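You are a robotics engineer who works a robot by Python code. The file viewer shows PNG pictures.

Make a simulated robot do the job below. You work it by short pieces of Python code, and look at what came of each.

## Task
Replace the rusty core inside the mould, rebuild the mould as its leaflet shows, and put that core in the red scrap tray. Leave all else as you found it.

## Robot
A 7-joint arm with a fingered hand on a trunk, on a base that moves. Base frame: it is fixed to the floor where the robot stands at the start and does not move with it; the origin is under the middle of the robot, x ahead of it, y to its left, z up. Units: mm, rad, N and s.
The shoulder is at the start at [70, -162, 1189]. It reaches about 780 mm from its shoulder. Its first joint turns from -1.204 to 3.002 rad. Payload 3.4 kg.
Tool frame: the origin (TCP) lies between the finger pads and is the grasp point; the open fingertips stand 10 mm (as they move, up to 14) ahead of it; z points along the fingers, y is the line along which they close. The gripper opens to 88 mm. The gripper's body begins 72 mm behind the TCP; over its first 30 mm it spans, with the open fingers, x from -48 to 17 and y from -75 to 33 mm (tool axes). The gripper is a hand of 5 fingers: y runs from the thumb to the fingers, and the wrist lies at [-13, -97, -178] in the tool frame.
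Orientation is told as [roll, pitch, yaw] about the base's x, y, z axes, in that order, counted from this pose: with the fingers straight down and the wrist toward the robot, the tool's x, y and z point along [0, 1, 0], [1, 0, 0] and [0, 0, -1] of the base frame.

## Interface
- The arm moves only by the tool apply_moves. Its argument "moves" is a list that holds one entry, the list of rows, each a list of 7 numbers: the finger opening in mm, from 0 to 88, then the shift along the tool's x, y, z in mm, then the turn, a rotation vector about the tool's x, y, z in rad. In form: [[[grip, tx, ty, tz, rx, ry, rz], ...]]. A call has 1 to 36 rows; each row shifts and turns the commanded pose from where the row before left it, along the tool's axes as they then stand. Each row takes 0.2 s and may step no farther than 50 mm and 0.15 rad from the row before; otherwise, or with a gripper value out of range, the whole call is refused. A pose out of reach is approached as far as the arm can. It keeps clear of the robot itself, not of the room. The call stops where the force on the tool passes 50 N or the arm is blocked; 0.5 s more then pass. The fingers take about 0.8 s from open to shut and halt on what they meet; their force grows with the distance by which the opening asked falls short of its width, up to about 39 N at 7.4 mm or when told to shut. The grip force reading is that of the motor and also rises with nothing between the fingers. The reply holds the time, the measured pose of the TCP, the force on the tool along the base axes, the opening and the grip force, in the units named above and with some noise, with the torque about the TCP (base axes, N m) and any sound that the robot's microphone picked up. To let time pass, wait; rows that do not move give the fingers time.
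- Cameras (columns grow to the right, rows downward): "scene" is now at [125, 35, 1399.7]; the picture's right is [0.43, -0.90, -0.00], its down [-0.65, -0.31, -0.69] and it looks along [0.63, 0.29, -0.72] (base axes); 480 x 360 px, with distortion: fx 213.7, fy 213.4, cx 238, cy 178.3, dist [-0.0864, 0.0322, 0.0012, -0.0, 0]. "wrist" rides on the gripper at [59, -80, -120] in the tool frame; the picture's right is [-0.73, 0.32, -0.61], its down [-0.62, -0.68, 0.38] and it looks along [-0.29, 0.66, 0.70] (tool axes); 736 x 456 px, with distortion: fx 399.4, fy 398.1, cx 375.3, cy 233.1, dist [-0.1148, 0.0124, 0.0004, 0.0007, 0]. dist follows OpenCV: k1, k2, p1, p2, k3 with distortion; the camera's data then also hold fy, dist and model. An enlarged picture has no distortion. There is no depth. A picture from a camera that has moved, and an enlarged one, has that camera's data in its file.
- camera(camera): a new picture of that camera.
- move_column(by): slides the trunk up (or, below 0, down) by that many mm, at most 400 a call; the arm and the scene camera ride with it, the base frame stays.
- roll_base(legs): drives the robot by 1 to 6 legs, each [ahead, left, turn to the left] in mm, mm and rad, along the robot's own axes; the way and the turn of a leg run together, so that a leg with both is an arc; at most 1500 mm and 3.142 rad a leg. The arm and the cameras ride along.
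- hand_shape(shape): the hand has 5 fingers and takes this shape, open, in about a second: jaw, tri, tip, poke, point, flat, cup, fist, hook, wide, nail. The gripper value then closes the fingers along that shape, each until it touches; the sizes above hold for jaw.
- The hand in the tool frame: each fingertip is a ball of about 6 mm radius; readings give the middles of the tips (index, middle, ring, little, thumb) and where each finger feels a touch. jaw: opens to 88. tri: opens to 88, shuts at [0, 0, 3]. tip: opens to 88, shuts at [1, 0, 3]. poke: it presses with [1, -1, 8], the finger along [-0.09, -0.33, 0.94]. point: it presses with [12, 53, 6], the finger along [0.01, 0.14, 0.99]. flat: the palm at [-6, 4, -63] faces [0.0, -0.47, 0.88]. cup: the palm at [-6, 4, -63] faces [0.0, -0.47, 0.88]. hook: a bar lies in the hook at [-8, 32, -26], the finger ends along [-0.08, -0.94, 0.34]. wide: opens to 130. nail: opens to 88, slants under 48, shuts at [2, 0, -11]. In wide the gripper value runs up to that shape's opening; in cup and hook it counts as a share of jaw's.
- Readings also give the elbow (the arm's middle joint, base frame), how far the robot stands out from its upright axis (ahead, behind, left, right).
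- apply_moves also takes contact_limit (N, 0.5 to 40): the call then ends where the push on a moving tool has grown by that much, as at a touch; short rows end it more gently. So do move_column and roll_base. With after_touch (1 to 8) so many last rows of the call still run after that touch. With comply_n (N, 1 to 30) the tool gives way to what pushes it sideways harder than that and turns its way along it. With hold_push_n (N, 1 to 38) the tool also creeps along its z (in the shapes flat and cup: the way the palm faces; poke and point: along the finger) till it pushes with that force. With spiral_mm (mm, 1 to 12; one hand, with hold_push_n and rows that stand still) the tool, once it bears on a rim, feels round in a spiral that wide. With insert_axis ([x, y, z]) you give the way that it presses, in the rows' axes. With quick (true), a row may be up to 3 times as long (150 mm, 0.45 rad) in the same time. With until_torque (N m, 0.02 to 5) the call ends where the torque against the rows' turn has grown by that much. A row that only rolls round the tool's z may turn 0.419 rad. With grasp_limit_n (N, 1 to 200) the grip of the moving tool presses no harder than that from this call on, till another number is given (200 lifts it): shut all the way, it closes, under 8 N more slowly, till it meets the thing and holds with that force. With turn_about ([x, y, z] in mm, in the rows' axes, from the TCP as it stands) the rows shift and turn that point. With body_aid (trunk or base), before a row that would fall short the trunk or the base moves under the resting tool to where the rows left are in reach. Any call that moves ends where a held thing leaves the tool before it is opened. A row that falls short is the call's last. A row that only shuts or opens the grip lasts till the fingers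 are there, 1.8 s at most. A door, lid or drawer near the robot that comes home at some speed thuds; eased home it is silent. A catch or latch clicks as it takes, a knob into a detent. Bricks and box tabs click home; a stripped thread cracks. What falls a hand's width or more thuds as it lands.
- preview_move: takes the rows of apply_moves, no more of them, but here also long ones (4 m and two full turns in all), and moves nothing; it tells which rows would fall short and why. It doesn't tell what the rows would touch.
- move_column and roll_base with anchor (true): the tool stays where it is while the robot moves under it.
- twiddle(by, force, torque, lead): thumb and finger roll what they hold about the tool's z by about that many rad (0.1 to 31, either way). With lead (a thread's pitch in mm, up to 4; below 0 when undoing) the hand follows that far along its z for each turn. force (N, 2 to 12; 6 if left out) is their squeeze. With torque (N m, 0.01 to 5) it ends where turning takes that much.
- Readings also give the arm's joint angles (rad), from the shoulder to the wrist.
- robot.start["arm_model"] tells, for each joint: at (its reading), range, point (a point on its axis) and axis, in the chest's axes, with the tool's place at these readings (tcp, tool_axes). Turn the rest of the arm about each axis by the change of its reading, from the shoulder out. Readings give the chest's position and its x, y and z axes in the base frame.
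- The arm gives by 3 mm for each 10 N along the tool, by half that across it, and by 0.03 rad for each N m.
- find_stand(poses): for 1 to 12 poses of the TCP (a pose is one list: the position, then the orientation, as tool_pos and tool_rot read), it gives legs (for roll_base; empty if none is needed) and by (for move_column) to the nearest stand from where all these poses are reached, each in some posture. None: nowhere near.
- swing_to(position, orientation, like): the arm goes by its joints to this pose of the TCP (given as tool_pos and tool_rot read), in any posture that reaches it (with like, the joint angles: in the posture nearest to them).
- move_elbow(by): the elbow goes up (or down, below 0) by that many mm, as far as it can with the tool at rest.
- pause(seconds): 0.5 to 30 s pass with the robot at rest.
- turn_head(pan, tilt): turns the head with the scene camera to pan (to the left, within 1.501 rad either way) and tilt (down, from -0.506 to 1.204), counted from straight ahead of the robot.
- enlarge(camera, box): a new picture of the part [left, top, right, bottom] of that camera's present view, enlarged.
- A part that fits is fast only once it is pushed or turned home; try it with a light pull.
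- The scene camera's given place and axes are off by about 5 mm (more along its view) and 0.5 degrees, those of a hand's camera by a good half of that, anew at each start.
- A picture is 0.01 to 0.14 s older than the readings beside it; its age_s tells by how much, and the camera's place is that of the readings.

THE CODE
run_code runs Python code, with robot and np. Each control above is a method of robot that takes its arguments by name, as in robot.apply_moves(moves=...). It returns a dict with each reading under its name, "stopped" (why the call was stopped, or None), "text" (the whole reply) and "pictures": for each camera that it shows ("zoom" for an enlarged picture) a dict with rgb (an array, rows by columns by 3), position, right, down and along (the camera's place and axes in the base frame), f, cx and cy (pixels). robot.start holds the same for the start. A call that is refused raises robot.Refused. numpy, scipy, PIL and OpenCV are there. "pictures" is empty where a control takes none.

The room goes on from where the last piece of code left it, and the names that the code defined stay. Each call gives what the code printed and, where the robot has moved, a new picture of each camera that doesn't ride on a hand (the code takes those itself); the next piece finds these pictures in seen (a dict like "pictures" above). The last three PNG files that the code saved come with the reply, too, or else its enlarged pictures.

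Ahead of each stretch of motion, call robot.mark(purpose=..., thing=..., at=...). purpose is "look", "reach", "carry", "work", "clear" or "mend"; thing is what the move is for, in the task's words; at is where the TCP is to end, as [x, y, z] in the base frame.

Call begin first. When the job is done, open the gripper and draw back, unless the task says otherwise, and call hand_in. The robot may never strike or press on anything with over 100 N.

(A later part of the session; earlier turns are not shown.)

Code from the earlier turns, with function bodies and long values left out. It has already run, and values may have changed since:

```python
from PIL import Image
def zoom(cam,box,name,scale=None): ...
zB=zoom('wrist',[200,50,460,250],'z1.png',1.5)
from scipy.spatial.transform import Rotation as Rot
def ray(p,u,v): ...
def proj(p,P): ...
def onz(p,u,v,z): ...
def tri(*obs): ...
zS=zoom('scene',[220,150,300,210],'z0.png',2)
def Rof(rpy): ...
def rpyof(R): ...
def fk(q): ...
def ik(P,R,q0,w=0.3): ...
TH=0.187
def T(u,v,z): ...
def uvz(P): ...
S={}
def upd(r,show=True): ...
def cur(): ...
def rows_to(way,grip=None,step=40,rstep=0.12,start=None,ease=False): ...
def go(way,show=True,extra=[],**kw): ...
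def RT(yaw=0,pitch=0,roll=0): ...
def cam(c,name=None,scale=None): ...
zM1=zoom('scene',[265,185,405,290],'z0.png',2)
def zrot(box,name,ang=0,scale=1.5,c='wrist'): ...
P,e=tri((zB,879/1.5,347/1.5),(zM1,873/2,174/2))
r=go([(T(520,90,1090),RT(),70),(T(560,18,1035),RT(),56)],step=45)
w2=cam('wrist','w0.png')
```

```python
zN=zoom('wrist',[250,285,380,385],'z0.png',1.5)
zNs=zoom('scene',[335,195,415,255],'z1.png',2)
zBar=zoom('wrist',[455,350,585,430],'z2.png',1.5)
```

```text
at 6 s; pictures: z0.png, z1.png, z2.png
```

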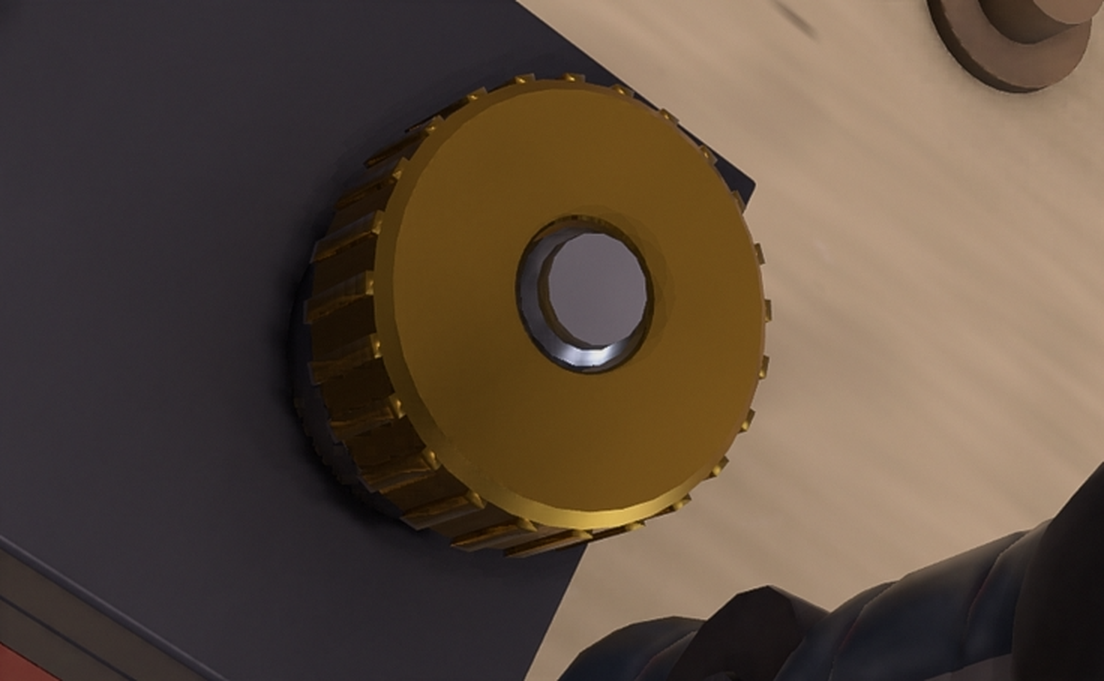

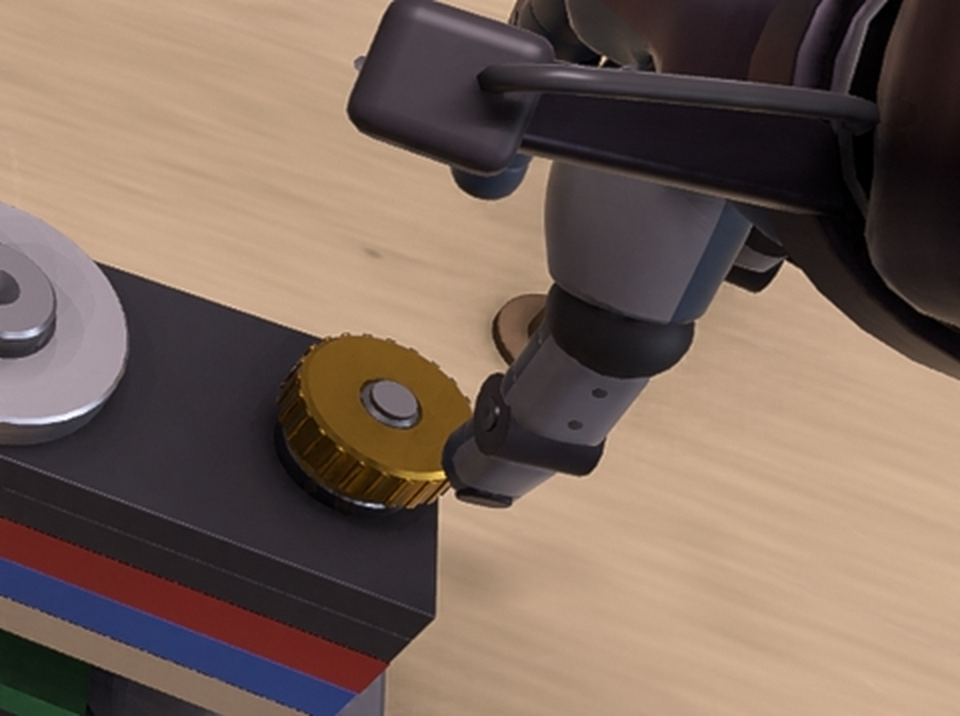

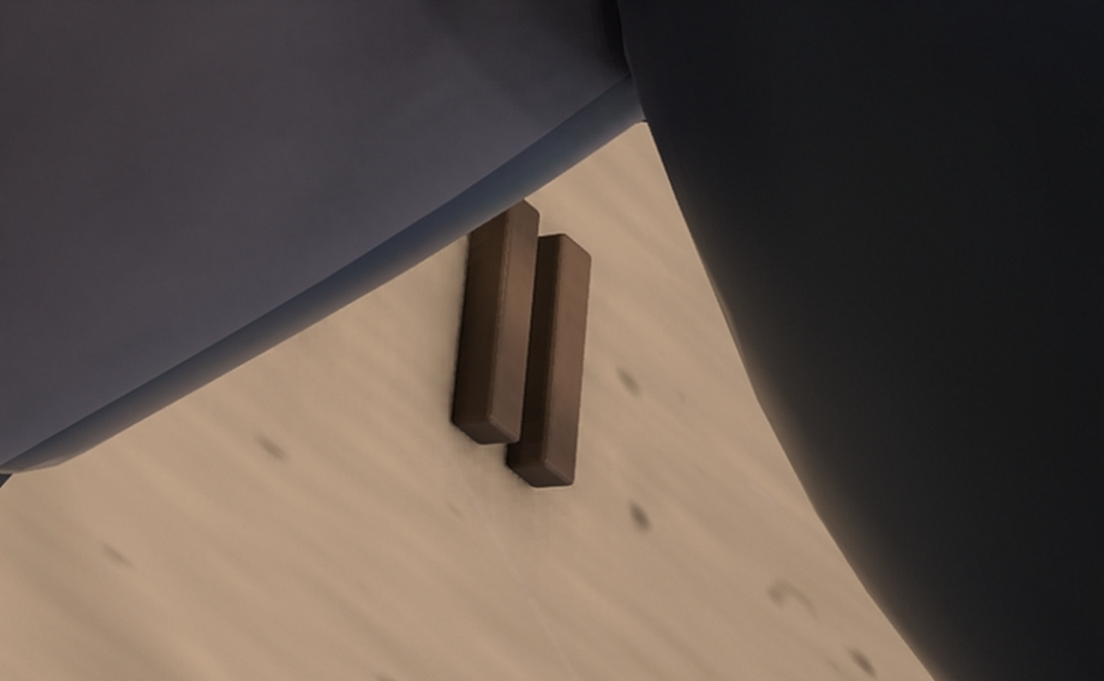

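```python
P,e=tri((zN,597/1.5,289/1.5),(zNs,394/2,399/2));print(uvz(P),e)
P,e=tri((zN,597/1.5,289/1.5),(zB,813/1.5,353/1.5));print(uvz(P),e)
P,e=tri((zN,597/1.5,289/1.5),(zS,658/2,246/2));print(uvz(P),e)
P,e=tri((w2,49,120),(zB,505/1.5,115/1.5));print(uvz(P),e)
P,e=tri((w2,49,120),(zM1,263/2,147/2));print(uvz(P),e)
for z in (988,990,992,994): print(z,uvz(onz(zN,597/1.5,289/1.5,z)),uvz(onz(w2,49,120,z)))
for i in range(4):
    r=robot.camera(camera='wrist');q=r['pictures']['wrist'];print(q['position'],q['along']*100,r.get('tool_pos'),r.get('tool_rot'))
print(r['text'])
def fitcirc(p,pts,z,s=1):
    Q=np.array([uvz(onz(p,u/s,v/s,z))[:2] for u,v in pts])
    A=np.c_[2*Q,np.ones(len(Q))];x=np.linalg.lstsq(A,(Q**2).sum(1),rcond=None)[0]
    r=np.sqrt(x[2]+x[0]**2+x[1]**2)
    return x[:2],round(2*r,2),round(float(np.std(np.linalg.norm(Q-x[:2],axis=1))),2)
print(fitcirc(zN,[(560,89),(394,270),(590,513),(762,300),(440,150),(700,170),(450,440)],990,1.5))
print(fitcirc(zN,[(590,233),(549,285),(600,346),(647,295)],992,1.5))
```

```text
[563.    17.77 995.62] [0.1, 0.1]
[565.75  15.14 990.1 ] [0.4, 0.4]
[564.46  16.86 991.48] [0.9, 0.9]
[564.89 159.52 991.81] [1.0, 1.0]
[566.68 161.47 989.59] [0.1, 0.1]
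988 [566.9   14.75 988.  ] [567.6  162.36 988.  ]
990 [565.88  15.51 990.  ] [566.57 161.34 990.  ]
992 [564.86  16.28 992.  ] [565.55 160.32 992.  ]
994 [563.84  17.04 994.  ] [564.52 159.3  994.  ]
[ 459.5  166.3 1153.7] [ 69.76 -15.77 -69.89] None None
[ 459.5  166.3 1153.7] [ 69.76 -15.77 -69.89] None None
[ 459.5  166.3 1153.7] [ 69.76 -15.77 -69.89] None None
[ 459.5  166.3 1153.7] [ 69.76 -15.77 -69.89] None None
taken
(array([564.86,  16.13]), np.float64(29.8), 0.27)
(array([564.93,  16.17]), np.float64(7.99), 0.01)
at 6 s; pictures: none, as the robot has not moved
```

```python
def zunder(p,top,bot,ztop,s=1):
    P=onz(p,top[0]/s,top[1]/s,ztop);o,d=ray(p,bot[0]/s,bot[1]/s)
    t=((P-o)[:2]@d[:2])/(d[:2]@d[:2]);Q=o+t*d
    return uvz(P),round(Q[2],1),round(np.linalg.norm((Q-P)[:2]),1)
print(zunder(zN,(372,285),(308,310),989,1.5))
print(zunder(zN,(470,500),(408,524),989,1.5))
print('plate corner',[uvz(tri((zN,755/1.5,183/1.5),(zS,735/2,250/2))[0])])
print('plate FR',uvz(tri((zNs,435/2,614/2),(zB,799/1.5,455/1.5),(zS,703/2,413/2))[0]))
print('plate FL',uvz(tri((zM1,178/2,228/2),(zB,405/1.5,175/1.5))[0]))
print('plate BL',uvz(tri((zM1,222/2,115/2),(zB,456/1.5,83/1.5))[0]))
for b in [(699,443),(696,476),(688,513),(683,547),(677,579)]: print(zunder(zS,(703,413),b,972,2))
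```

```text
(array([556.91,  30.02, 989.  ]), np.float64(979.2), np.float64(0.4))
(array([548.42,  16.6 , 989.  ]), np.float64(979.7), np.float64(0.2))
plate corner [array([593.47,  -1.21, 967.37])]
plate FR [534.3   -0.1  971.21]
plate FL [531.3  178.2  972.01]
plate BL [590.08 177.48 970.66]
(array([532.11,   0.53, 972.  ]), np.float64(961.8), np.float64(0.5))
(array([532.11,   0.53, 972.  ]), np.float64(950.4), np.float64(1.4))
(array([532.11,   0.53, 972.  ]), np.float64(936.9), np.float64(1.3))
(array([532.11,   0.53, 972.  ]), np.float64(924.3), np.float64(1.8))
(array([532.11,   0.53, 972.  ]), np.float64(912.0), np.float64(1.9))
at 6 s; pictures: none, as the robot has not moved
```

```python
robot.mark(purpose='reach',thing='right nut of the mould',at=T(565,16.2,987.5).tolist())
r=go([(T(565,16.2,1005),RT(),48,30),(T(565,16.2,987.5),RT(),46,10)])
zN2=zoom('wrist',[250,200,410,320],'z0.png',1.5)
robot.mark(purpose='work',thing='right nut of the mould',at=T(565,16.2,989).tolist())
r=upd(robot.twiddle(by=-6.28,force=8,lead=-1.5))
print(r['text'])
zN3=zoom('wrist',[250,200,410,320],'z1.png',1.5)
```

```text
t 7.0 stop: None | uvz [564.49  16.95 988.5 ] rot [-0.002, 0.0, 0.002] F [0.2, 0.8, 0.4] Tq [0.0, 0.0, 0.04] w 44.1 gf 0.0
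   > joints allow a turn about the tool's z of: [1.92, -0.698]
t 70.0 stop: None | uvz [565.19  15.8  988.5 ] rot [-0.012, 0.002, 0.009] F [0.5, -0.7, -0.1] Tq [0.0, 0.01, -0.01] w 39.2 gf 0.0
   > mean force: [-0.16, 0.21, -0.09]
   > fingers rolled: -6.283
   > strokes: 6
time_s: 70.0
tool_pos: [552.4, 120.6, 988.5]
tool_rot: [-0.012, 0.002, 0.196]
contact_force: [0.5, -0.7, -0.1]
mean force: [-0.16, 0.21, -0.09]
torque: [0.0, 0.01, -0.01]
width: 39.2
gripper_force: 0.0
shape: tip
fingertips: [[-0.4, 26.2, 2.5], [-7.2, -3.0, -39.6], [-21.2, -6.1, -46.6], [-29.4, -6.9, -51.9], [0.2, -26.2, 2.8]]
joint angles: [2.089, 0.744, -2.286, 2.271, -2.224, 1.072, -1.415]
elbow: [429.7, -136.0, 1288.4]
trunk travel left (down, up): [-673.0, 267.0]
robot x, y, heading: [79.1, 156.6, 0.193]
stands out: [505.0, 261.0, 261.0, 431.0]
chest position: [77.1, 154.5, 1187.1]
chest axes: [[0.9811, 0.1937, -0.0007], [-0.1937, 0.9811, 0.0016], [0.001, -0.0014, 1.0]]
head pan, tilt: [0.44, 0.805]
fingers rolled: -6.283
strokes: 6
at 70 s; pictures: scene, z0.png, z1.png
```

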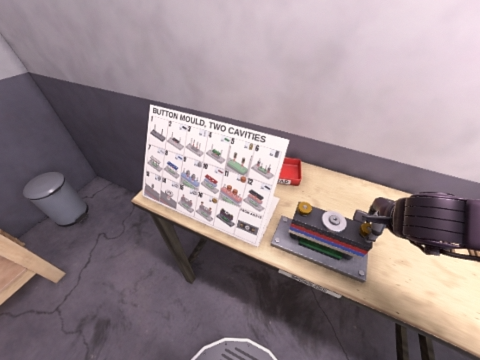

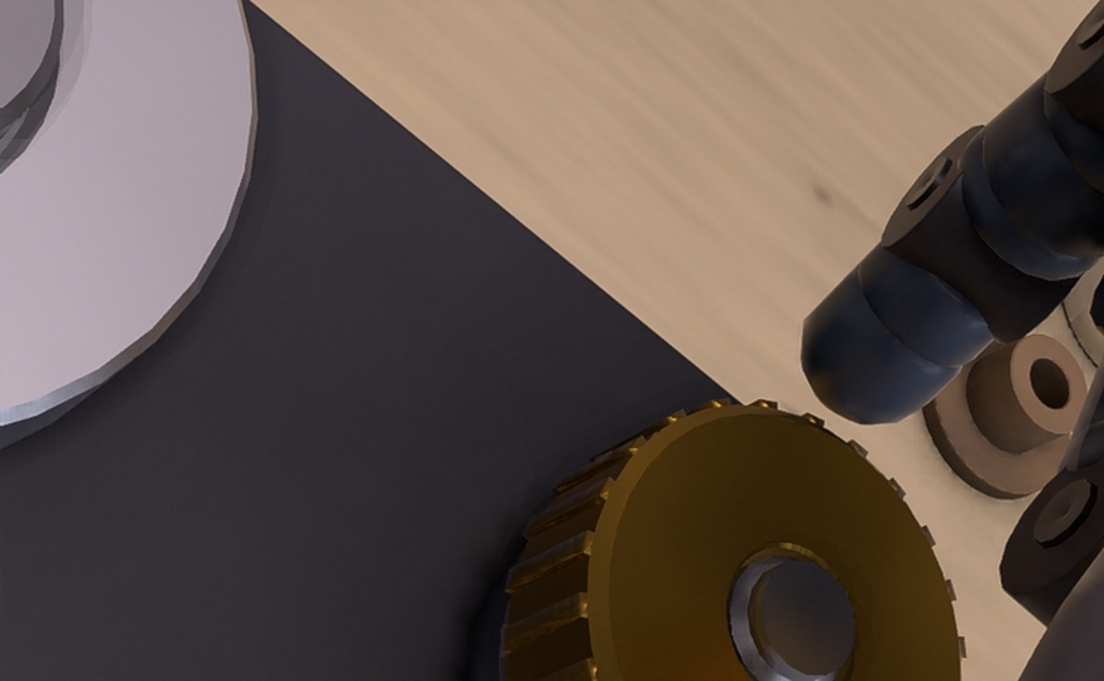

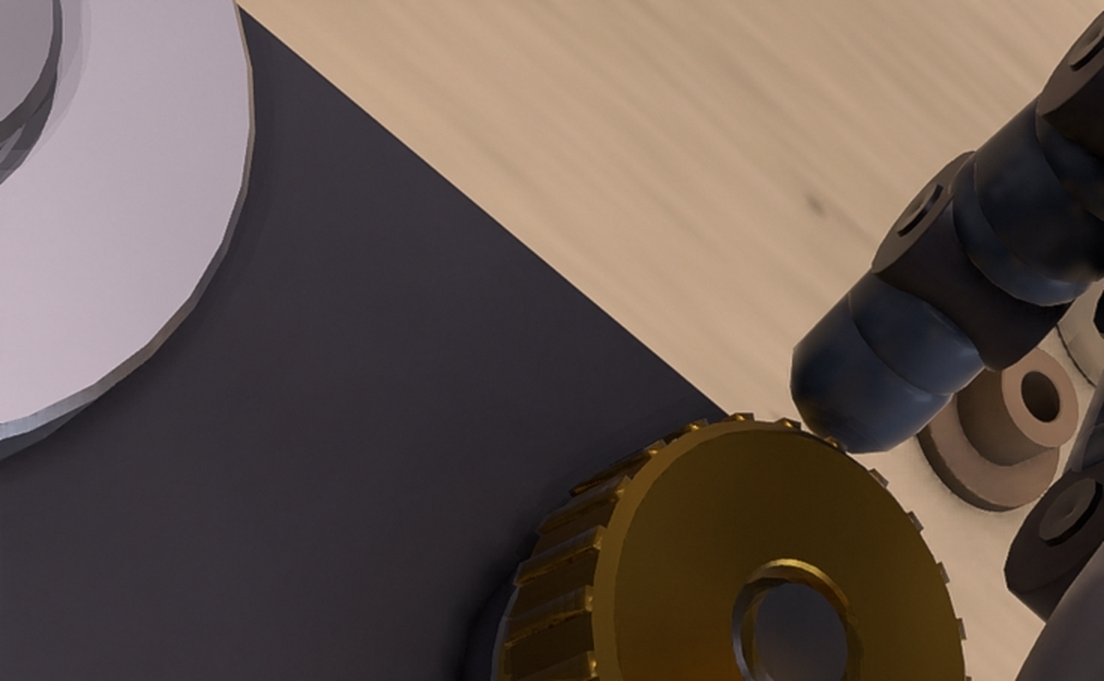

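```python
zN4=zoom('wrist',[300,250,440,350],'z0.png',1.5)
zNs4=zoom('scene',[340,205,400,250],'z1.png',2)
for nm,p,pts in [('before',zN2,[(745,414),(650,470),(610,590),(820,430),(900,505),(950,610)]),('after',zN3,[(750,431),(660,480),(618,600),(830,450),(905,520),(955,625)])]:
    for z in (988,990,992): print(nm,z,fitcirc(p,pts,z,1.5))
print(uvz(onz(zN2,803/1.5,618/1.5,991.5)),uvz(onz(zN3,800/1.5,637/1.5,991.5)))
```

```text
before 988 (array([566.54,  13.87]), np.float64(29.93), 0.16)
before 990 (array([565.19,  14.92]), np.float64(29.43), 0.15)
before 992 (array([563.84,  15.97]), np.float64(28.93), 0.15)
after 988 (array([566.99,  13.72]), np.float64(30.28), 0.1)
after 990 (array([565.64,  14.8 ]), np.float64(29.78), 0.1)
after 992 (array([564.29,  15.89]), np.float64(29.27), 0.09)
[564.91  15.05 991.5 ] [564.88  15.58 991.5 ]
at 70 s; pictures: z0.png, z1.png
```

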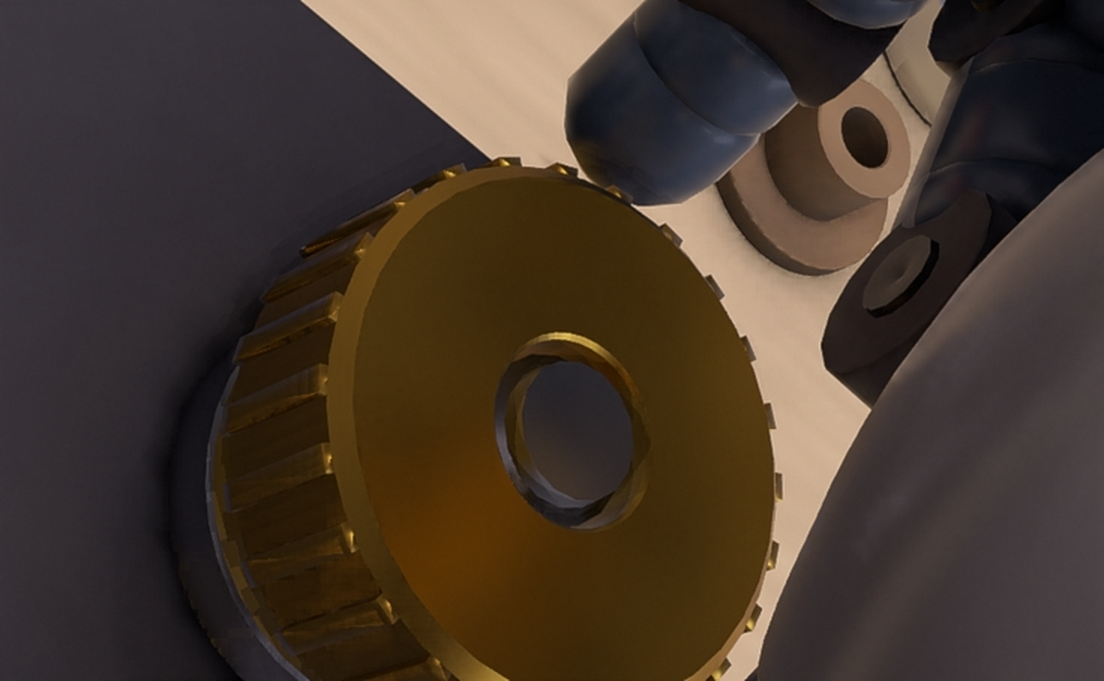

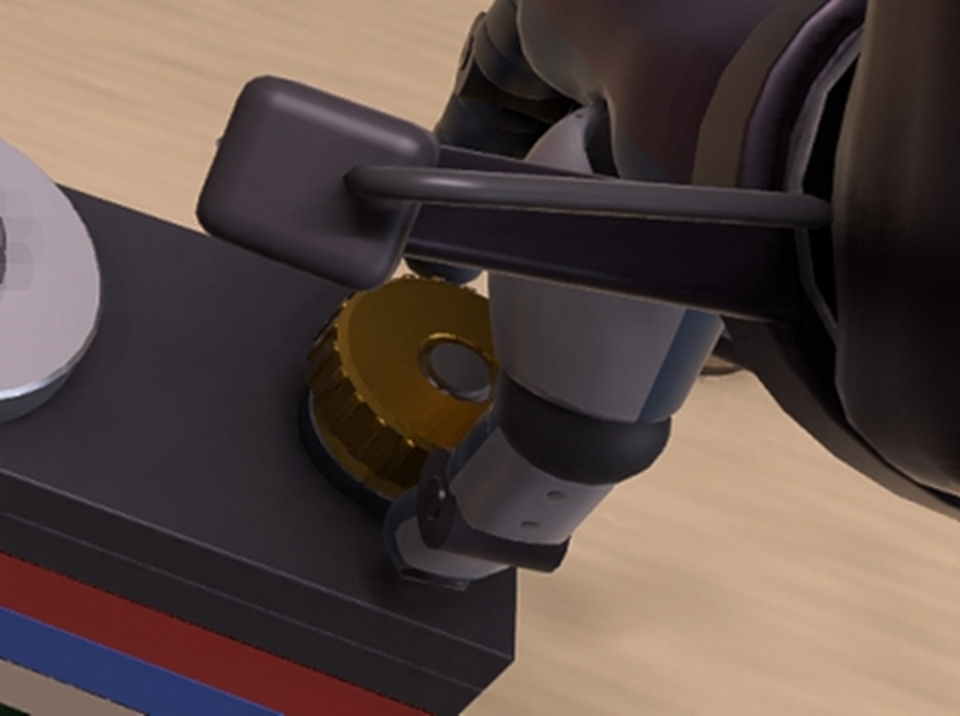

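```python
import time
t0=time.time()
robot.mark(purpose='work',thing='right nut of the mould',at=T(565,16.2,993).tolist())
r=upd(robot.twiddle(by=-18.85,force=8,lead=-1.5))
print(time.time()-t0,r['fingertips'])
zN5=zoom('wrist',[290,240,450,370],'z0.png',1.5)
zNs5=zoom('scene',[340,205,400,250],'z1.png',2)
```

```text
t 133.0 stop: None | uvz [565.31  17.51 989.9 ] rot [-0.014, 0.006, 0.357] F [0.7, 0.5, 0.8] Tq [-0.03, 0.03, -0.01] w 34.7 gf 0.0
   > mean force: [0.38, 0.1, -0.14]
   > fingers rolled: -6.632
   > strokes: 6
115.9194724559784 [[-0.7, 24.6, 3.9], [-7.2, -3.0, -39.6], [-21.2, -6.1, -46.6], [-29.7, -6.8, -53.8], [0.2, -24.6, 1.7]]
at 133 s; pictures: scene, z0.png, z1.png
```

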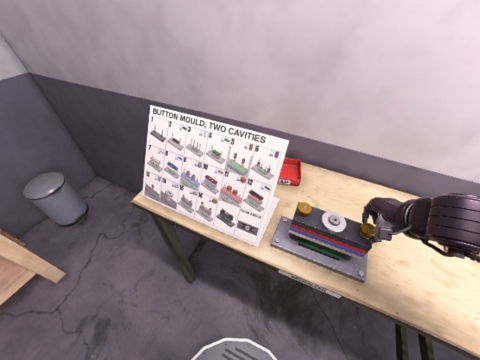

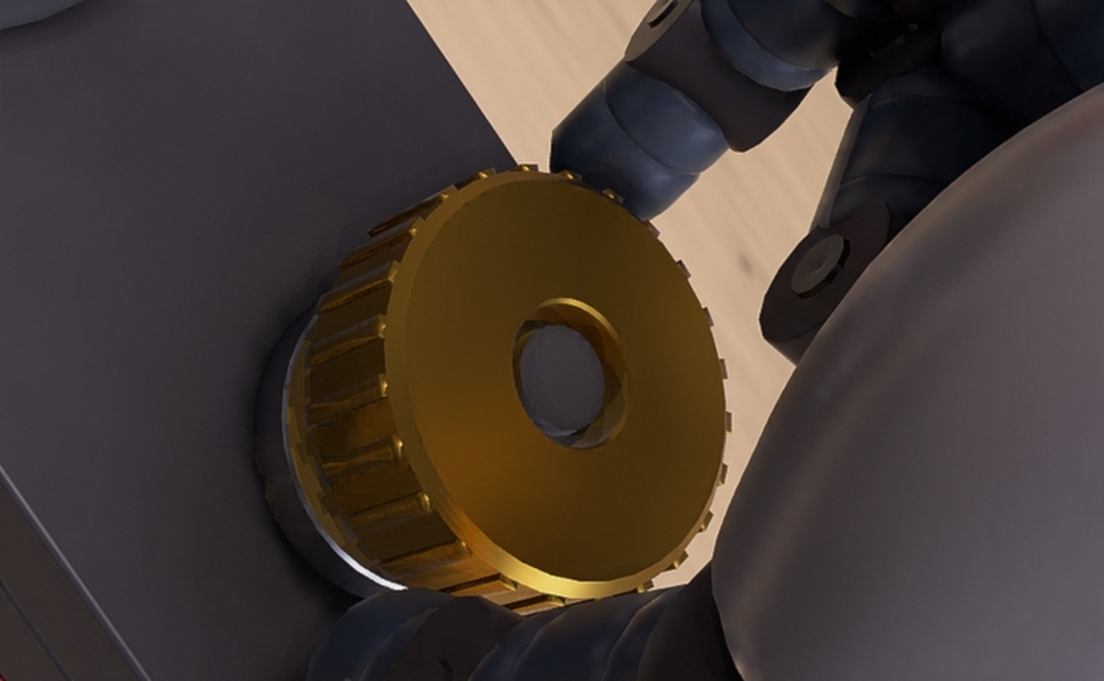

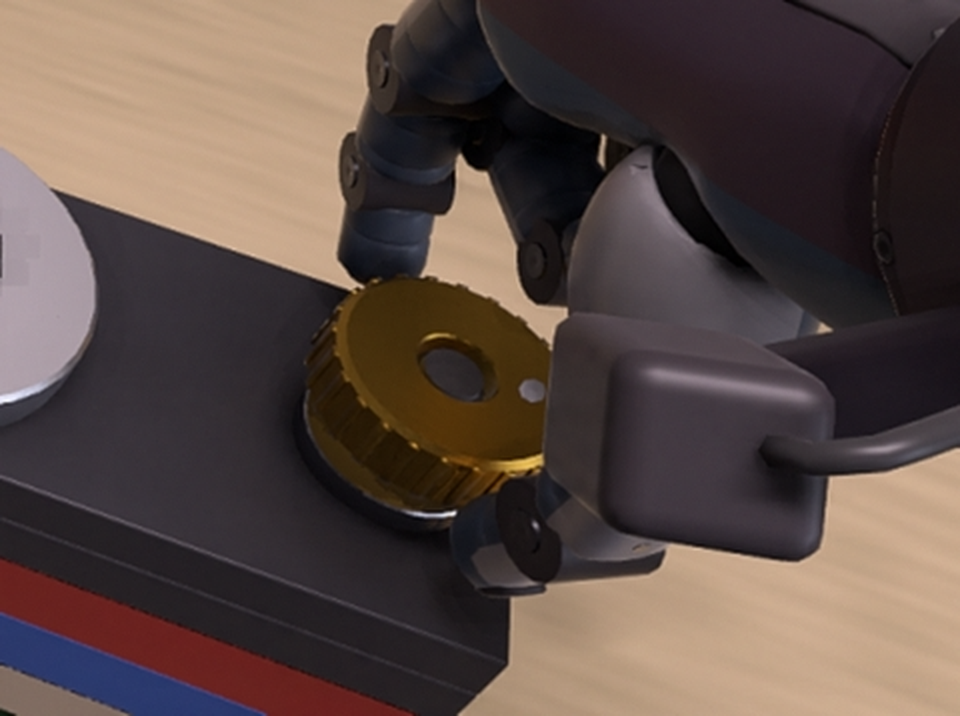

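```python
st=uvz(onz(zN5,562/1.5,378/1.5,991.5));print(st)
for z in (991,992,993,994): print(z,fitcirc(zN5,[(520,181),(440,232),(408,350),(440,480),(590,580),(690,520),(723,400),(670,265),(600,200)],z,1.5))
def hold(g,n=1): return [[g,0,0,0,0,0,0] for _ in range(n)]
for sg in (-1,1):
    print(robot.preview_move(moves=[[[44,0,0,0,0,0,sg*0.14]]*20])['text'])
def toChest(P,R):
    C=np.array(S['chest axes']).T;return C.T@(P-np.array(S['chest position'])),C.T@R
print(S['joint angles'])
for v in (16,160):
  q=np.array(S['joint angles'])
  for yaw in (0.35,0,-0.3,-0.6,-0.9,0,0.35,0.7,1.0,1.3,1.6,1.9,2.2):
    q,e=ik(*toChest(T(565,v,990),RT(yaw)),q);print(v,yaw,q,round(e,1),fk(q)[2][3])
```

```text
[564.9   16.22 991.5 ]
991 (array([566.26,  15.78]), np.float64(29.77), 0.19)
992 (array([565.44,  16.06]), np.float64(29.52), 0.19)
993 (array([564.63,  16.34]), np.float64(29.27), 0.19)
994 (array([563.81,  16.62]), np.float64(29.02), 0.19)
would fall short: row 5, 6, 7, 8, 9, 10, 11, 12, 13, 14, 15, 16, 17, 18, 19, 20 (row 5: joint 7 at its end (1 is at the shoulder); short by 1.0 mm and 0.122 rad; the last pose is in reach with the trunk moved by 100.0 mm; with body_aid the robot looks for a place from which the rows are in reach)
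fingertips at the last pose, as now bent (base frame): [[528.0, 117.0, 986.0], [553.0, 130.0, 1030.0], [553.0, 145.0, 1037.0], [552.0, 154.0, 1043.0], [576.0, 127.0, 988.0]]
would fall short: row 17, 18, 19, 20 (row 17: joint 3, 6 at its end (1 is at the shoulder); short by 1.0 mm and 0.105 rad; the last pose is in reach with the trunk moved by 150.0 mm; with body_aid the robot looks for a place from which the rows are in reach)
fingertips at the last pose, as now bent (base frame): [[537.0, 103.0, 986.0], [548.0, 129.0, 1030.0], [539.0, 141.0, 1037.0], [532.0, 147.0, 1043.0], [567.0, 141.0, 988.0]]
[2.143, 0.822, -2.363, 2.238, -2.196, 0.785, -1.806]
16 0.35 [ 1.76  0.98 -1.87  2.24 -2.16  1.04 -2.03] 0.0 [ 262.43 -403.23   27.46]
16 0 [ 1.96  0.82 -2.13  2.28 -2.23  1.17 -1.49] 0.0 [ 286.96 -370.52   73.93]
16 -0.3 [ 2.13  0.6  -2.33  2.26 -2.13  1.2  -1.07] 0.0 [ 305.88 -319.89  124.53]
16 -0.6 [ 2.22  0.4  -2.44  2.19 -1.94  1.2  -0.77] 0.0 [ 315.99 -265.72  157.72]
16 -0.9 [ 2.24  0.26 -2.49  2.09 -1.7   1.2  -0.59] 0.0 [ 321.17 -223.96  171.08]
16 0 [ 1.96  0.82 -2.13  2.28 -2.23  1.17 -1.49] 0.0 [ 286.96 -370.52   73.93]
16 0.35 [ 1.76  0.98 -1.87  2.24 -2.16  1.04 -2.03] 0.0 [ 262.43 -403.23   27.45]
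16 0.7 [ 1.68  1.04 -1.77  2.14 -1.9   0.87 -2.6 ] 0.0 [ 249.53 -414.1    13.4 ]
16 1.0 [ 2.08  0.92 -2.31  2.08 -1.57  0.51 -3.  ] 10.1 [ 256.98 -394.59   83.25]
16 1.3 [ 2.23  0.77 -2.57  2.14 -1.7   0.28 -3.  ] 47.8 [ 267.54 -366.36  123.43]
16 1.6 [ 2.21  0.74 -2.57  2.18 -1.91  0.25 -3.  ] 83.3 [ 276.74 -357.17  123.3 ]
16 1.9 [ 2.18  0.68 -2.57  2.21 -2.11  0.23 -3.  ] 117.4 [ 287.99 -344.55  123.29]
16 2.2 [ 2.15  0.63 -2.57  2.23 -2.32  0.2  -3.  ] 150.3 [ 299.77 -329.79  122.96]
160 0.35 [ 1.92  0.42 -2.04  2.11 -2.17  1.04 -1.55] 0.0 [ 349.45 -264.21   87.21]
160 0 [ 2.08  0.22 -2.2   2.08 -2.06  1.1  -1.1 ] 0.0 [ 346.52 -205.71  133.56]
160 -0.3 [ 2.15  0.06 -2.27  2.01 -1.86  1.13 -0.85] 0.0 [ 338.79 -158.45  154.95]
160 -0.6 [ 2.19 -0.06 -2.31  1.9  -1.63  1.18 -0.7 ] 0.0 [ 332.   -121.87  161.43]
160 -0.9 [ 2.19 -0.15 -2.34  1.77 -1.39  1.24 -0.59] 0.0 [327.83 -94.44 159.08]
160 0 [ 2.08  0.22 -2.2   2.08 -2.06  1.1  -1.1 ] 0.0 [ 346.53 -205.71  133.56]
160 0.35 [ 1.92  0.42 -2.04  2.11 -2.17  1.04 -1.55] 0.0 [ 349.45 -264.2    87.21]
160 0.7 [ 1.77  0.56 -1.88  2.07 -2.09  0.91 -2.09] 0.0 [ 342.87 -301.41   46.97]
160 1.0 [ 1.74  0.6  -1.85  1.99 -1.84  0.76 -2.6 ] 0.0 [ 338.31 -312.63   37.47]
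160 1.3 [ 1.86  0.56 -2.01  1.94 -1.57  0.58 -3.  ] 14.0 [ 338.05 -302.85   66.4 ]
160 1.6 [ 2.16  0.27 -2.57  1.78 -2.86 -0.41 -1.73] 20.4 [ 335.09 -227.8   146.93]
160 1.9 [ 2.11  0.23 -2.57  1.64 -2.86 -0.66 -1.94] 32.1 [ 343.6  -215.35  136.01]
160 2.2 [ 2.07  0.17 -2.57  1.5  -2.86 -0.89 -2.12] 48.8 [ 351.7  -198.07  124.77]
at 133 s; pictures: scene
```

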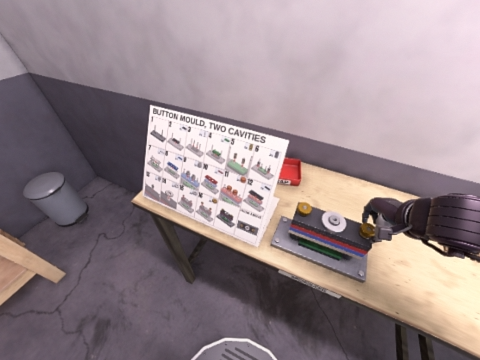

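```python
def touch(r):
    return {k:r[k] for k in r if 'touch' in k or 'feel' in k}
YA,YB=-1.2,0.72
robot.mark(purpose='work',thing='right nut of the mould',at=T(565,16.2,998).tolist())
P0,R0c=cur()
rows=hold(44)+rows_to([(T(564.9,16.2,990),RT(YA),44)],grip=44,rstep=0.145)+hold(0)+hold(0,2)
r=upd(robot.apply_moves(moves=[rows],grasp_limit_n=10));print(r['fingertips'][0],r['fingertips'][4],r['joint angles'],r['elbow'])
n=10
rows=[[0,0,0,-1.7/n,0,0,-(YB-YA)/n]]*n+hold(0,3)
try:
    r=upd(robot.apply_moves(moves=[rows]))
except robot.Refused as e:
    print(e);n=13
    rows=[[0,0,0,-1.7/n,0,0,-(YB-YA)/n]]*n+hold(0,3)
    r=upd(robot.apply_moves(moves=[rows]))
print(r['fingertips'][0],r['fingertips'][4],r['joint angles'],r['elbow'])
S['gcmd']=0
zN6=zoom('wrist',[290,240,450,370],'z0.png',1.5)
```

```text
t 137.9 stop: None | uvz [564.1   16.51 990.2 ] rot [0.0, -0.002, -1.199] F [0.6, -1.0, 0.3] Tq [0.03, 0.0, 0.0] w 26.1 gf 9.7
   > mean force: [0.04, -0.08, -0.13]
   > touch: [[0.2, 14.1, 3.6], -, -, -, [-0.2, -17.6, 1.6]]
   > joints allow a turn about the tool's z of: [0.698, -1.745]
[0.0, 17.4, 3.5] [-0.2, -21.3, 1.5] [2.203, 0.22, -2.456, 1.977, -1.501, 1.314, -0.461] [441.5, 11.7, 1348.7]
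t 140.6 stop: None | uvz [565.49  16.86 991.6 ] rot [-0.01, -0.002, 0.725] F [1.2, 2.7, -2.8] Tq [0.04, 0.0, -0.03] w 25.0 gf 10.0
   > mean force: [1.39, 3.14, -1.23]
   > touch: [[0.4, 16.0, 2.7], -, -, -, [-1.0, -16.6, 2.4]]
   > joints allow a turn about the tool's z of: [2.618, -0.175]
[-1.2, 19.1, 2.5] [-1.4, -19.7, 1.7] [2.002, 0.972, -2.176, 2.145, -1.873, 0.663, -2.543] [402.0, -187.2, 1252.2]
at 141 s; pictures: scene, z0.png
```

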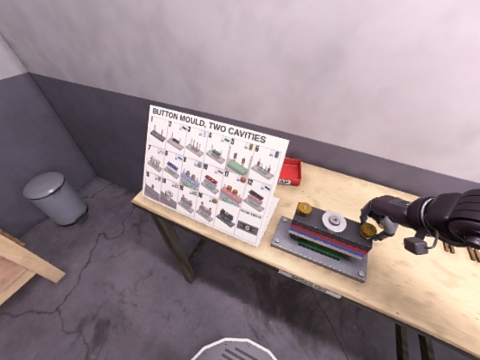

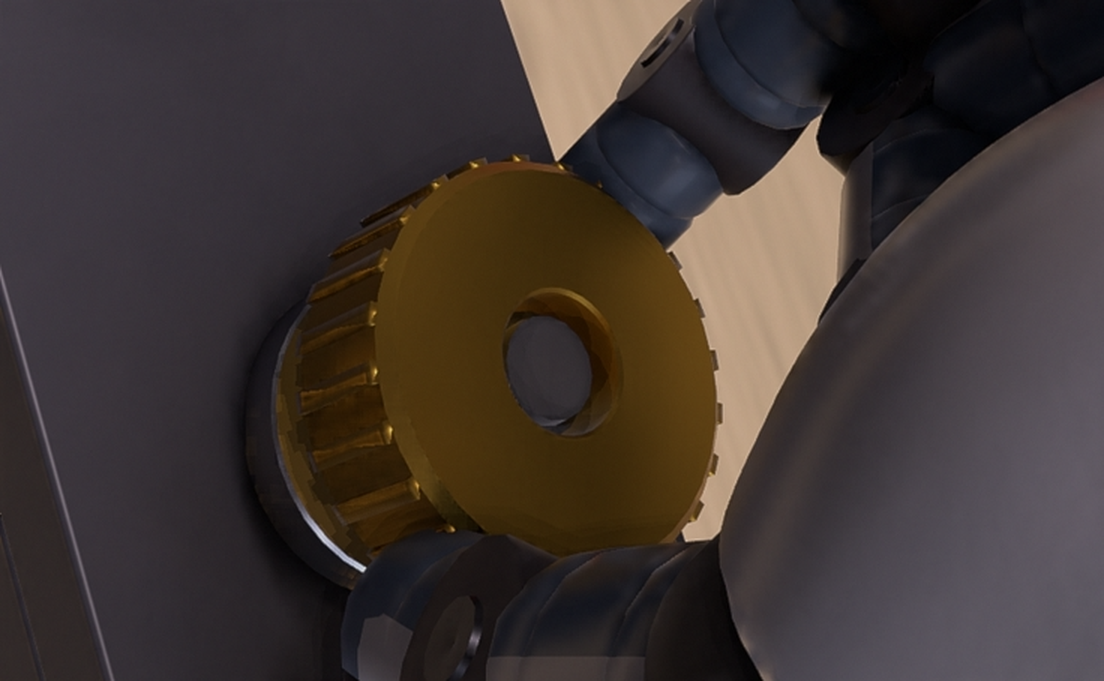

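```python
YA,YB=-1.55,0.77
def rollrows(g,dyaw,dP,R,n,pre=None):
    # pure roll about tool z by n rows, with small base-frame shift dP
    rows=[];Rc=R
    for i in range(n):
        rows.append([g]+[float(x) for x in Rc.T@(dP/n)]+[0,0,float(-dyaw/n)])
        Rc=Rc@Rot.from_rotvec([0,0,-dyaw/n]).as_matrix()
    return rows
def tipy(r):
    f=r['fingertips'];return (f[0][1]+f[4][1])/2,(f[0][1]-f[4][1])
def yawof(): return S['tool_rot'][2]-TH
LOG=[]
def stroke_undo(c,z,over=2.5,pitch=1.5,pics=False):
    P,R=cur()
    dz=z-P[2]-S.get('defl',0)
    dP=T(c[0],c[1],0)-P;dP[2]=dz
    try:
        rows=hold(42)+rollrows(42,YA-yawof(),dP,R,9)+hold(0)
        r=robot.apply_moves(moves=[rows],grasp_limit_n=10)
    except robot.Refused as e:
        print('refused',e)
        rows=hold(42)+rollrows(42,YA-yawof(),dP,R,17)+hold(0)
        r=robot.apply_moves(moves=[rows],grasp_limit_n=10)
    upd(r,False);a=r
    pa=robot.enlarge(camera='wrist',box=[290,240,450,370])['pictures']['zoom'] if pics else None
    if r['stopped']: print('stopped',r['text']);return None
    n=11;up=over+pitch*(YB-YA)/6.283
    r=robot.apply_moves(moves=[[[0,0,0,-up/n,0,0,-(YB-YA)/n]]*n+hold(0,3)]);upd(r,False);S['gcmd']=0
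    pb=robot.enlarge(camera='wrist',box=[290,240,450,370])['pictures']['zoom'] if pics else None
    mf=np.array(r['mean force']);S['defl']=-mf[2]*0.3
    print('t',r['time_s'],'A',uvz(a['tool_pos']),np.round(tipy(a),1),'B',uvz(r['tool_pos']),np.round(tipy(r),1),np.round(np.array(r['tool_rot'])-[0,0,TH],3).tolist(),'F',uvz(mf),r['stopped'])
    LOG.append((a,pa,r,pb))
    return r
S['defl']=0.4
zz=990.4
for i in range(3):
    r=stroke_undo((563.8,18.3),zz,pics=True);zz+=0.554
    if r is None or r['stopped'] or r['mean force'][2]>-1.2: break
Image.fromarray(LOG[-1][1]['rgb']).resize((1104,681)).save('z0.png');Image.fromarray(LOG[-1][3]['rgb']).resize((1104,681)).save('z1.png')
```

```text
t 148.1 A [564.7   17.52 990.7 ] [-1.1 37.2] B [564.98  16.86 991.7 ] [ 0.1 38.2] [-0.007, -0.006, 0.771] F [ 2.8   0.07 -3.6 ] None
t 156.0 A [562.88  17.56 993.  ] [ 0.3 38.9] B [563.78  15.35 993.2 ] [-0.  38.3] [-0.007, -0.003, 0.76] F [ 5.69 -5.91 -3.  ] None
t 165.1 A [562.1   22.08 992.4 ] [ 4.4 38.7] B [561.51  18.94 995.6 ] [-0.2 37.9] [-0.01, -0.007, 0.777] F [-1.77 -4.78 -2.87] None
at 165 s; pictures: scene, z0.png, z1.png
```

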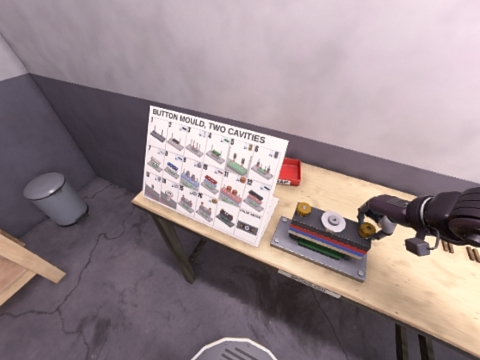

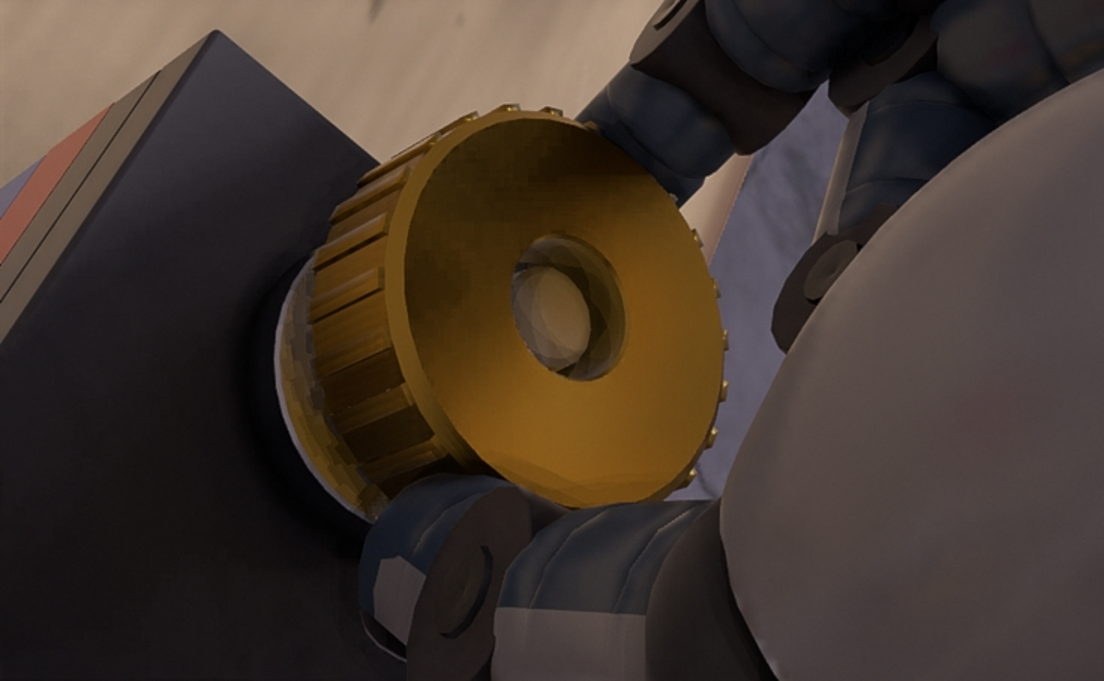

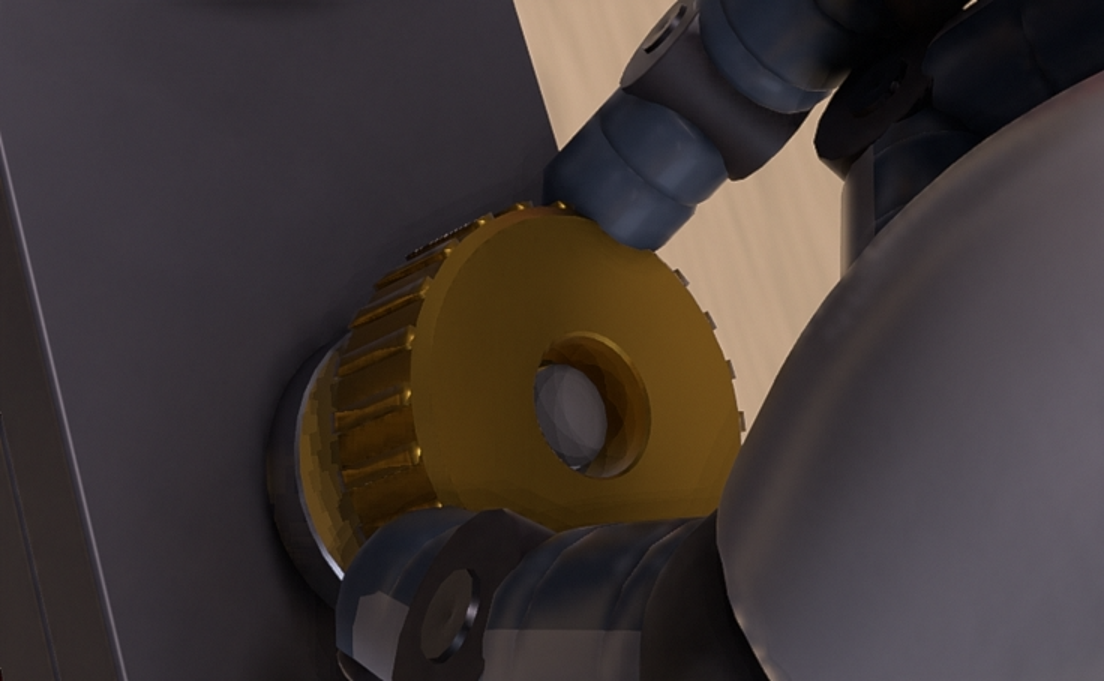

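```python
from PIL import ImageDraw
def overlay(p,pts,name,scale=1.5,rad=None):
    im=Image.fromarray(p['rgb']);im=im.resize((int(im.width*scale),int(im.height*scale)),Image.LANCZOS);d=ImageDraw.Draw(im)
    for P in pts:
        u,v=proj(p,P)[0]*scale+(scale-1)/2
        d.line([u-5,v,u+5,v],fill=(0,255,0));d.line([u,v-5,u,v+5],fill=(0,255,0))
        if rad:
            rr=rad*p['f']/((P-p['position'])@p['along'])*scale;d.ellipse([u-rr,v-rr,u+rr,v+rr],outline=(0,255,0))
    im.save(name);return im
def tipsW(r): return [np.array(r['tool_pos'])+Rof(r['tool_rot'])@np.array(r['fingertips'][i]) for i in (0,4)]
ims=[]
for a,pa,b,pb in LOG:
    for r_,p_ in((a,pa),(b,pb)):
        ims.append(overlay(p_,tipsW(r_),'tmp.png',1.0,6))
        R=Rof(r_['tool_rot']);print(R.T@(p_['position']-r_['tool_pos']),R.T@p_['along']*100)
M=Image.new('RGB',(1472,454*3))
for i,im in enumerate(ims): M.paste(im,((i%2)*736,(i//2)*454))
M.save('z0.png')
import os;os.remove('tmp.png')
```

```text
[  59.07  -81.24 -117.6 ] [-28.74  65.91  69.51]
[  60.44  -77.82 -120.1 ] [-29.03  65.78  69.51]
[  58.81  -81.06 -120.17] [-28.86  65.56  69.77]
[  59.06  -77.49 -120.65] [-28.97  65.72  69.58]
[  60.71  -79.32 -119.6 ] [-29.14  65.68  69.54]
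[  60.47  -78.86 -119.57] [-28.92  65.75  69.57]
at 165 s; pictures: z0.png
```

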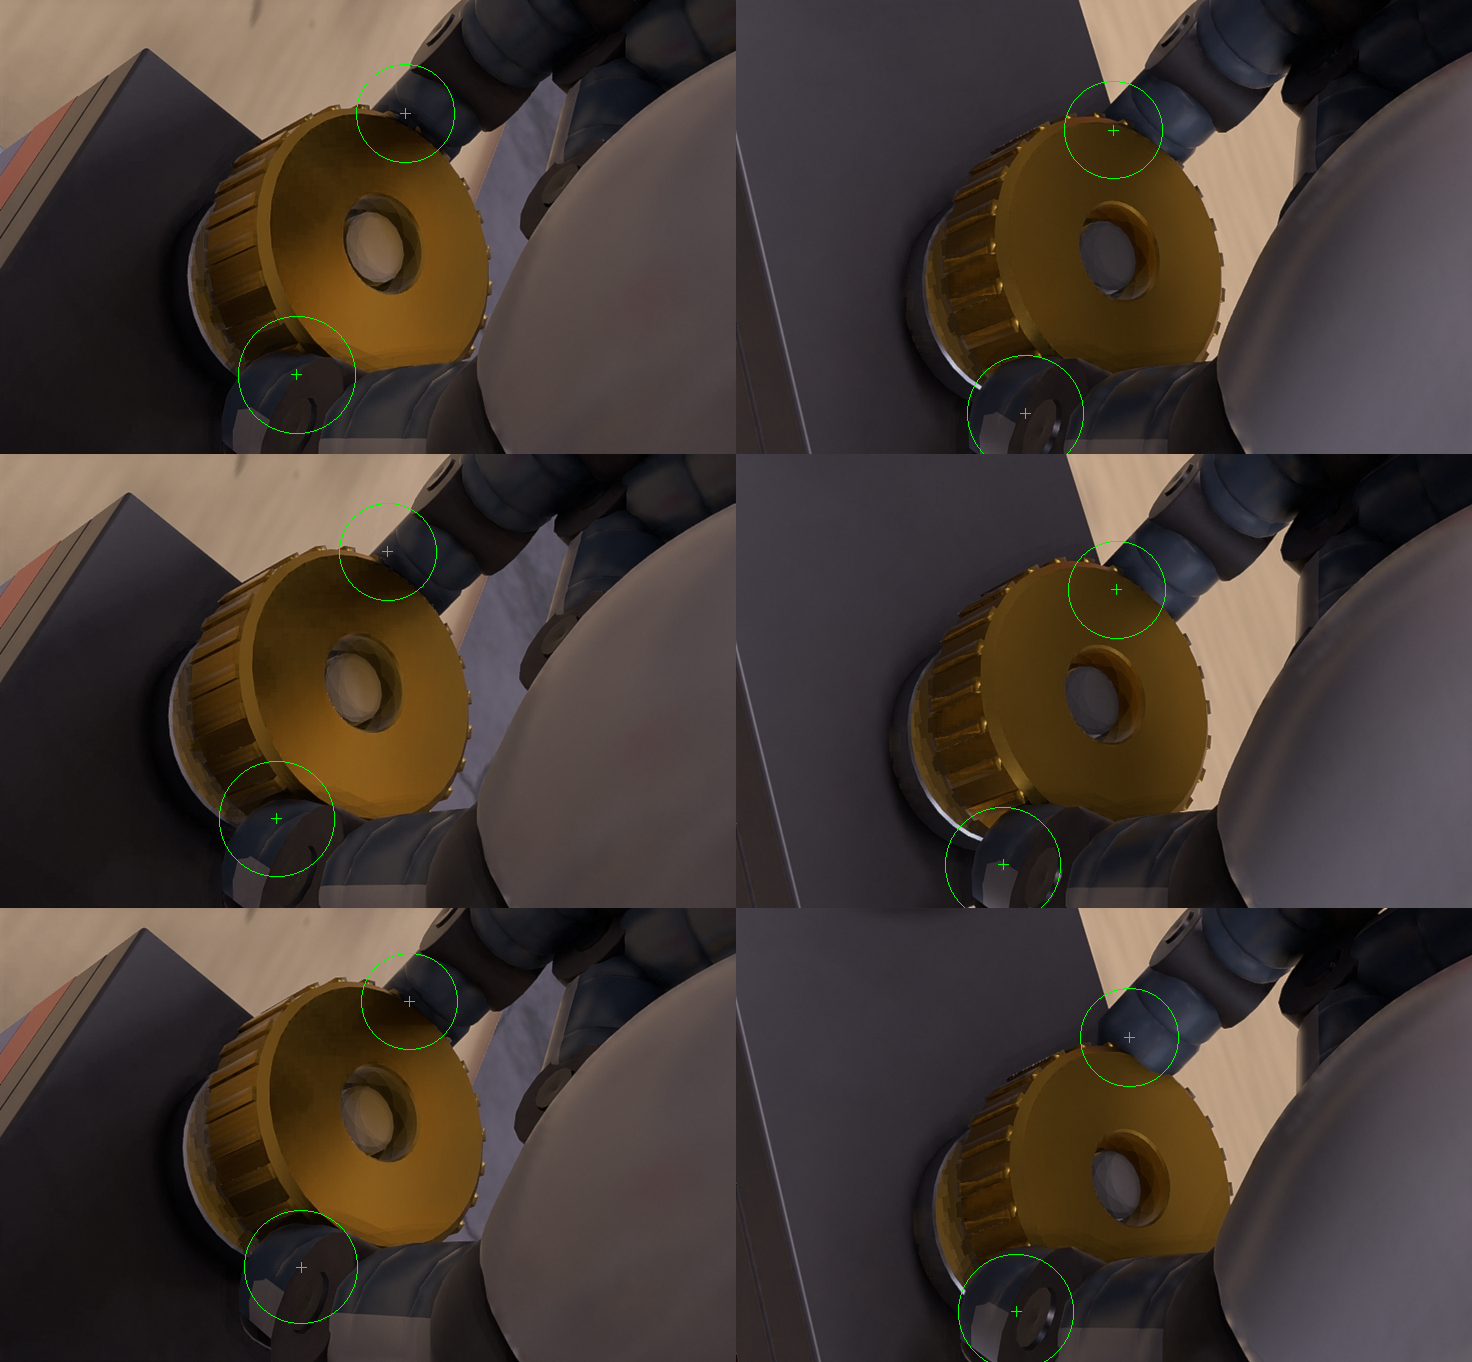

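```python
pics=[x for a,pa,b,pb in LOG for x in (pa,pb)];rds=[x for a,pa,b,pb in LOG for x in (a,b)]
px=[(374,245),(373,258),(356,232),(357,247),(367,213),(380,276)]
obs=[(p_,u,v) for p_,(u,v) in zip(pics,px)]
obs0=[(zN,597/1.5,289/1.5),(zN2,803/1.5,618/1.5),(zN3,800/1.5,637/1.5),(zN5,562/1.5,378/1.5),(zN6,549/1.5,370/1.5)]
P,e=tri(*obs);print(uvz(P),e)
P,e=tri(*(obs+obs0));print(uvz(P),e)
for o in obs+obs0: print(uvz(onz(*o,991.5)))
P,e=tri((pics[0],146,48),(pics[2],129,38),(pics[4],144,20),(zN,755/1.5,183/1.5));print('corner',uvz(P),e)
# with the tool readings instead
Rw=np.array([Rof(r_['tool_rot']).T@np.c_[p_['right'],p_['down'],p_['along']] for p_,r_ in zip(pics,rds)])
RWC=Rot.from_matrix(Rw).mean().as_matrix();PWC=np.mean([Rof(r_['tool_rot']).T@(p_['position']-r_['tool_pos']) for p_,r_ in zip(pics,rds)],0)
print(PWC,RWC.T)
for p_,r_,(u,v) in zip(pics,rds,px):
    R=Rof(r_['tool_rot']);q=dict(p_);M=R@RWC;q.update(position=np.array(r_['tool_pos'])+R@PWC,right=M[:,0],down=M[:,1],along=M[:,2])
    Rt=np.c_[p_['right'],p_['down'],p_['along']]@RWC.T
    print(uvz(onz(q,u,v,991.5)),'tcp by cam',uvz(p_['position']-Rt@PWC),'read',uvz(r_['tool_pos']),r_['tool_rot'],np.round(rpyof(Rt),3).tolist(),p_['age_s'])
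```

```text
[563.88  17.26 993.51] [3.6, 2.6, 2.5, 2.9, 2.1, 2.4]
[563.83  16.86 993.59] [4.0, 2.4, 2.7, 2.6, 2.4, 2.0, 0.2, 0.8, 0.4, 0.5, 1.8]
[563.01  20.2  991.5 ]
[568.05  15.66 991.5 ]
[561.21  17.71 991.5 ]
[567.76  15.16 991.5 ]
[562.08  17.93 991.5 ]
[566.81  15.22 991.5 ]
[565.11  16.09 991.5 ]
[564.91  15.05 991.5 ]
[564.88  15.58 991.5 ]
[564.9   16.22 991.5 ]
[567.38  15.82 991.5 ]
corner [591.53   1.4  969.71] [2.0, 0.7, 0.1, 2.3]
[  59.76  -79.3  -119.61] [[-0.73  0.32 -0.61]
 [-0.62 -0.68  0.38]
 [-0.29  0.66  0.7 ]]
[562.47  17.26 991.5 ] tcp by cam [564.27  19.14 988.75] read [564.7   17.52 990.7 ] [0.006, 0.003, -1.365] [0.007, 0.001, -1.363] 0.122
[566.87  14.13 991.5 ] tcp by cam [565.68  18.34 992.27] read [564.98  16.86 991.7 ] [-0.007, -0.006, 0.958] [-0.007, -0.007, 0.957] 0.114
[562.22  15.88 991.5 ] tcp by cam [562.01  19.6  993.3 ] read [562.88  17.56 993.  ] [-0.003, -0.006, -1.366] [-0.002, -0.003, -1.365] 0.098
[565.13  14.36 991.5 ] tcp by cam [565.56  16.06 994.23] read [563.78  15.35 993.2 ] [-0.007, -0.003, 0.947] [-0.007, -0.003, 0.946] 0.122
[561.48  17.85 991.5 ] tcp by cam [562.75  22.22 992.48] read [562.1   22.08 992.4 ] [0.0, 0.0, -1.357] [-0.002, 0.0, -1.358] 0.099
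[567.02  14.37 991.5 ] tcp by cam [561.34  19.79 995.56] read [561.51  18.94 995.6 ] [-0.01, -0.007, 0.964] [-0.01, -0.007, 0.965] 0.107
at 165 s; pictures: none, as the robot has not moved
```

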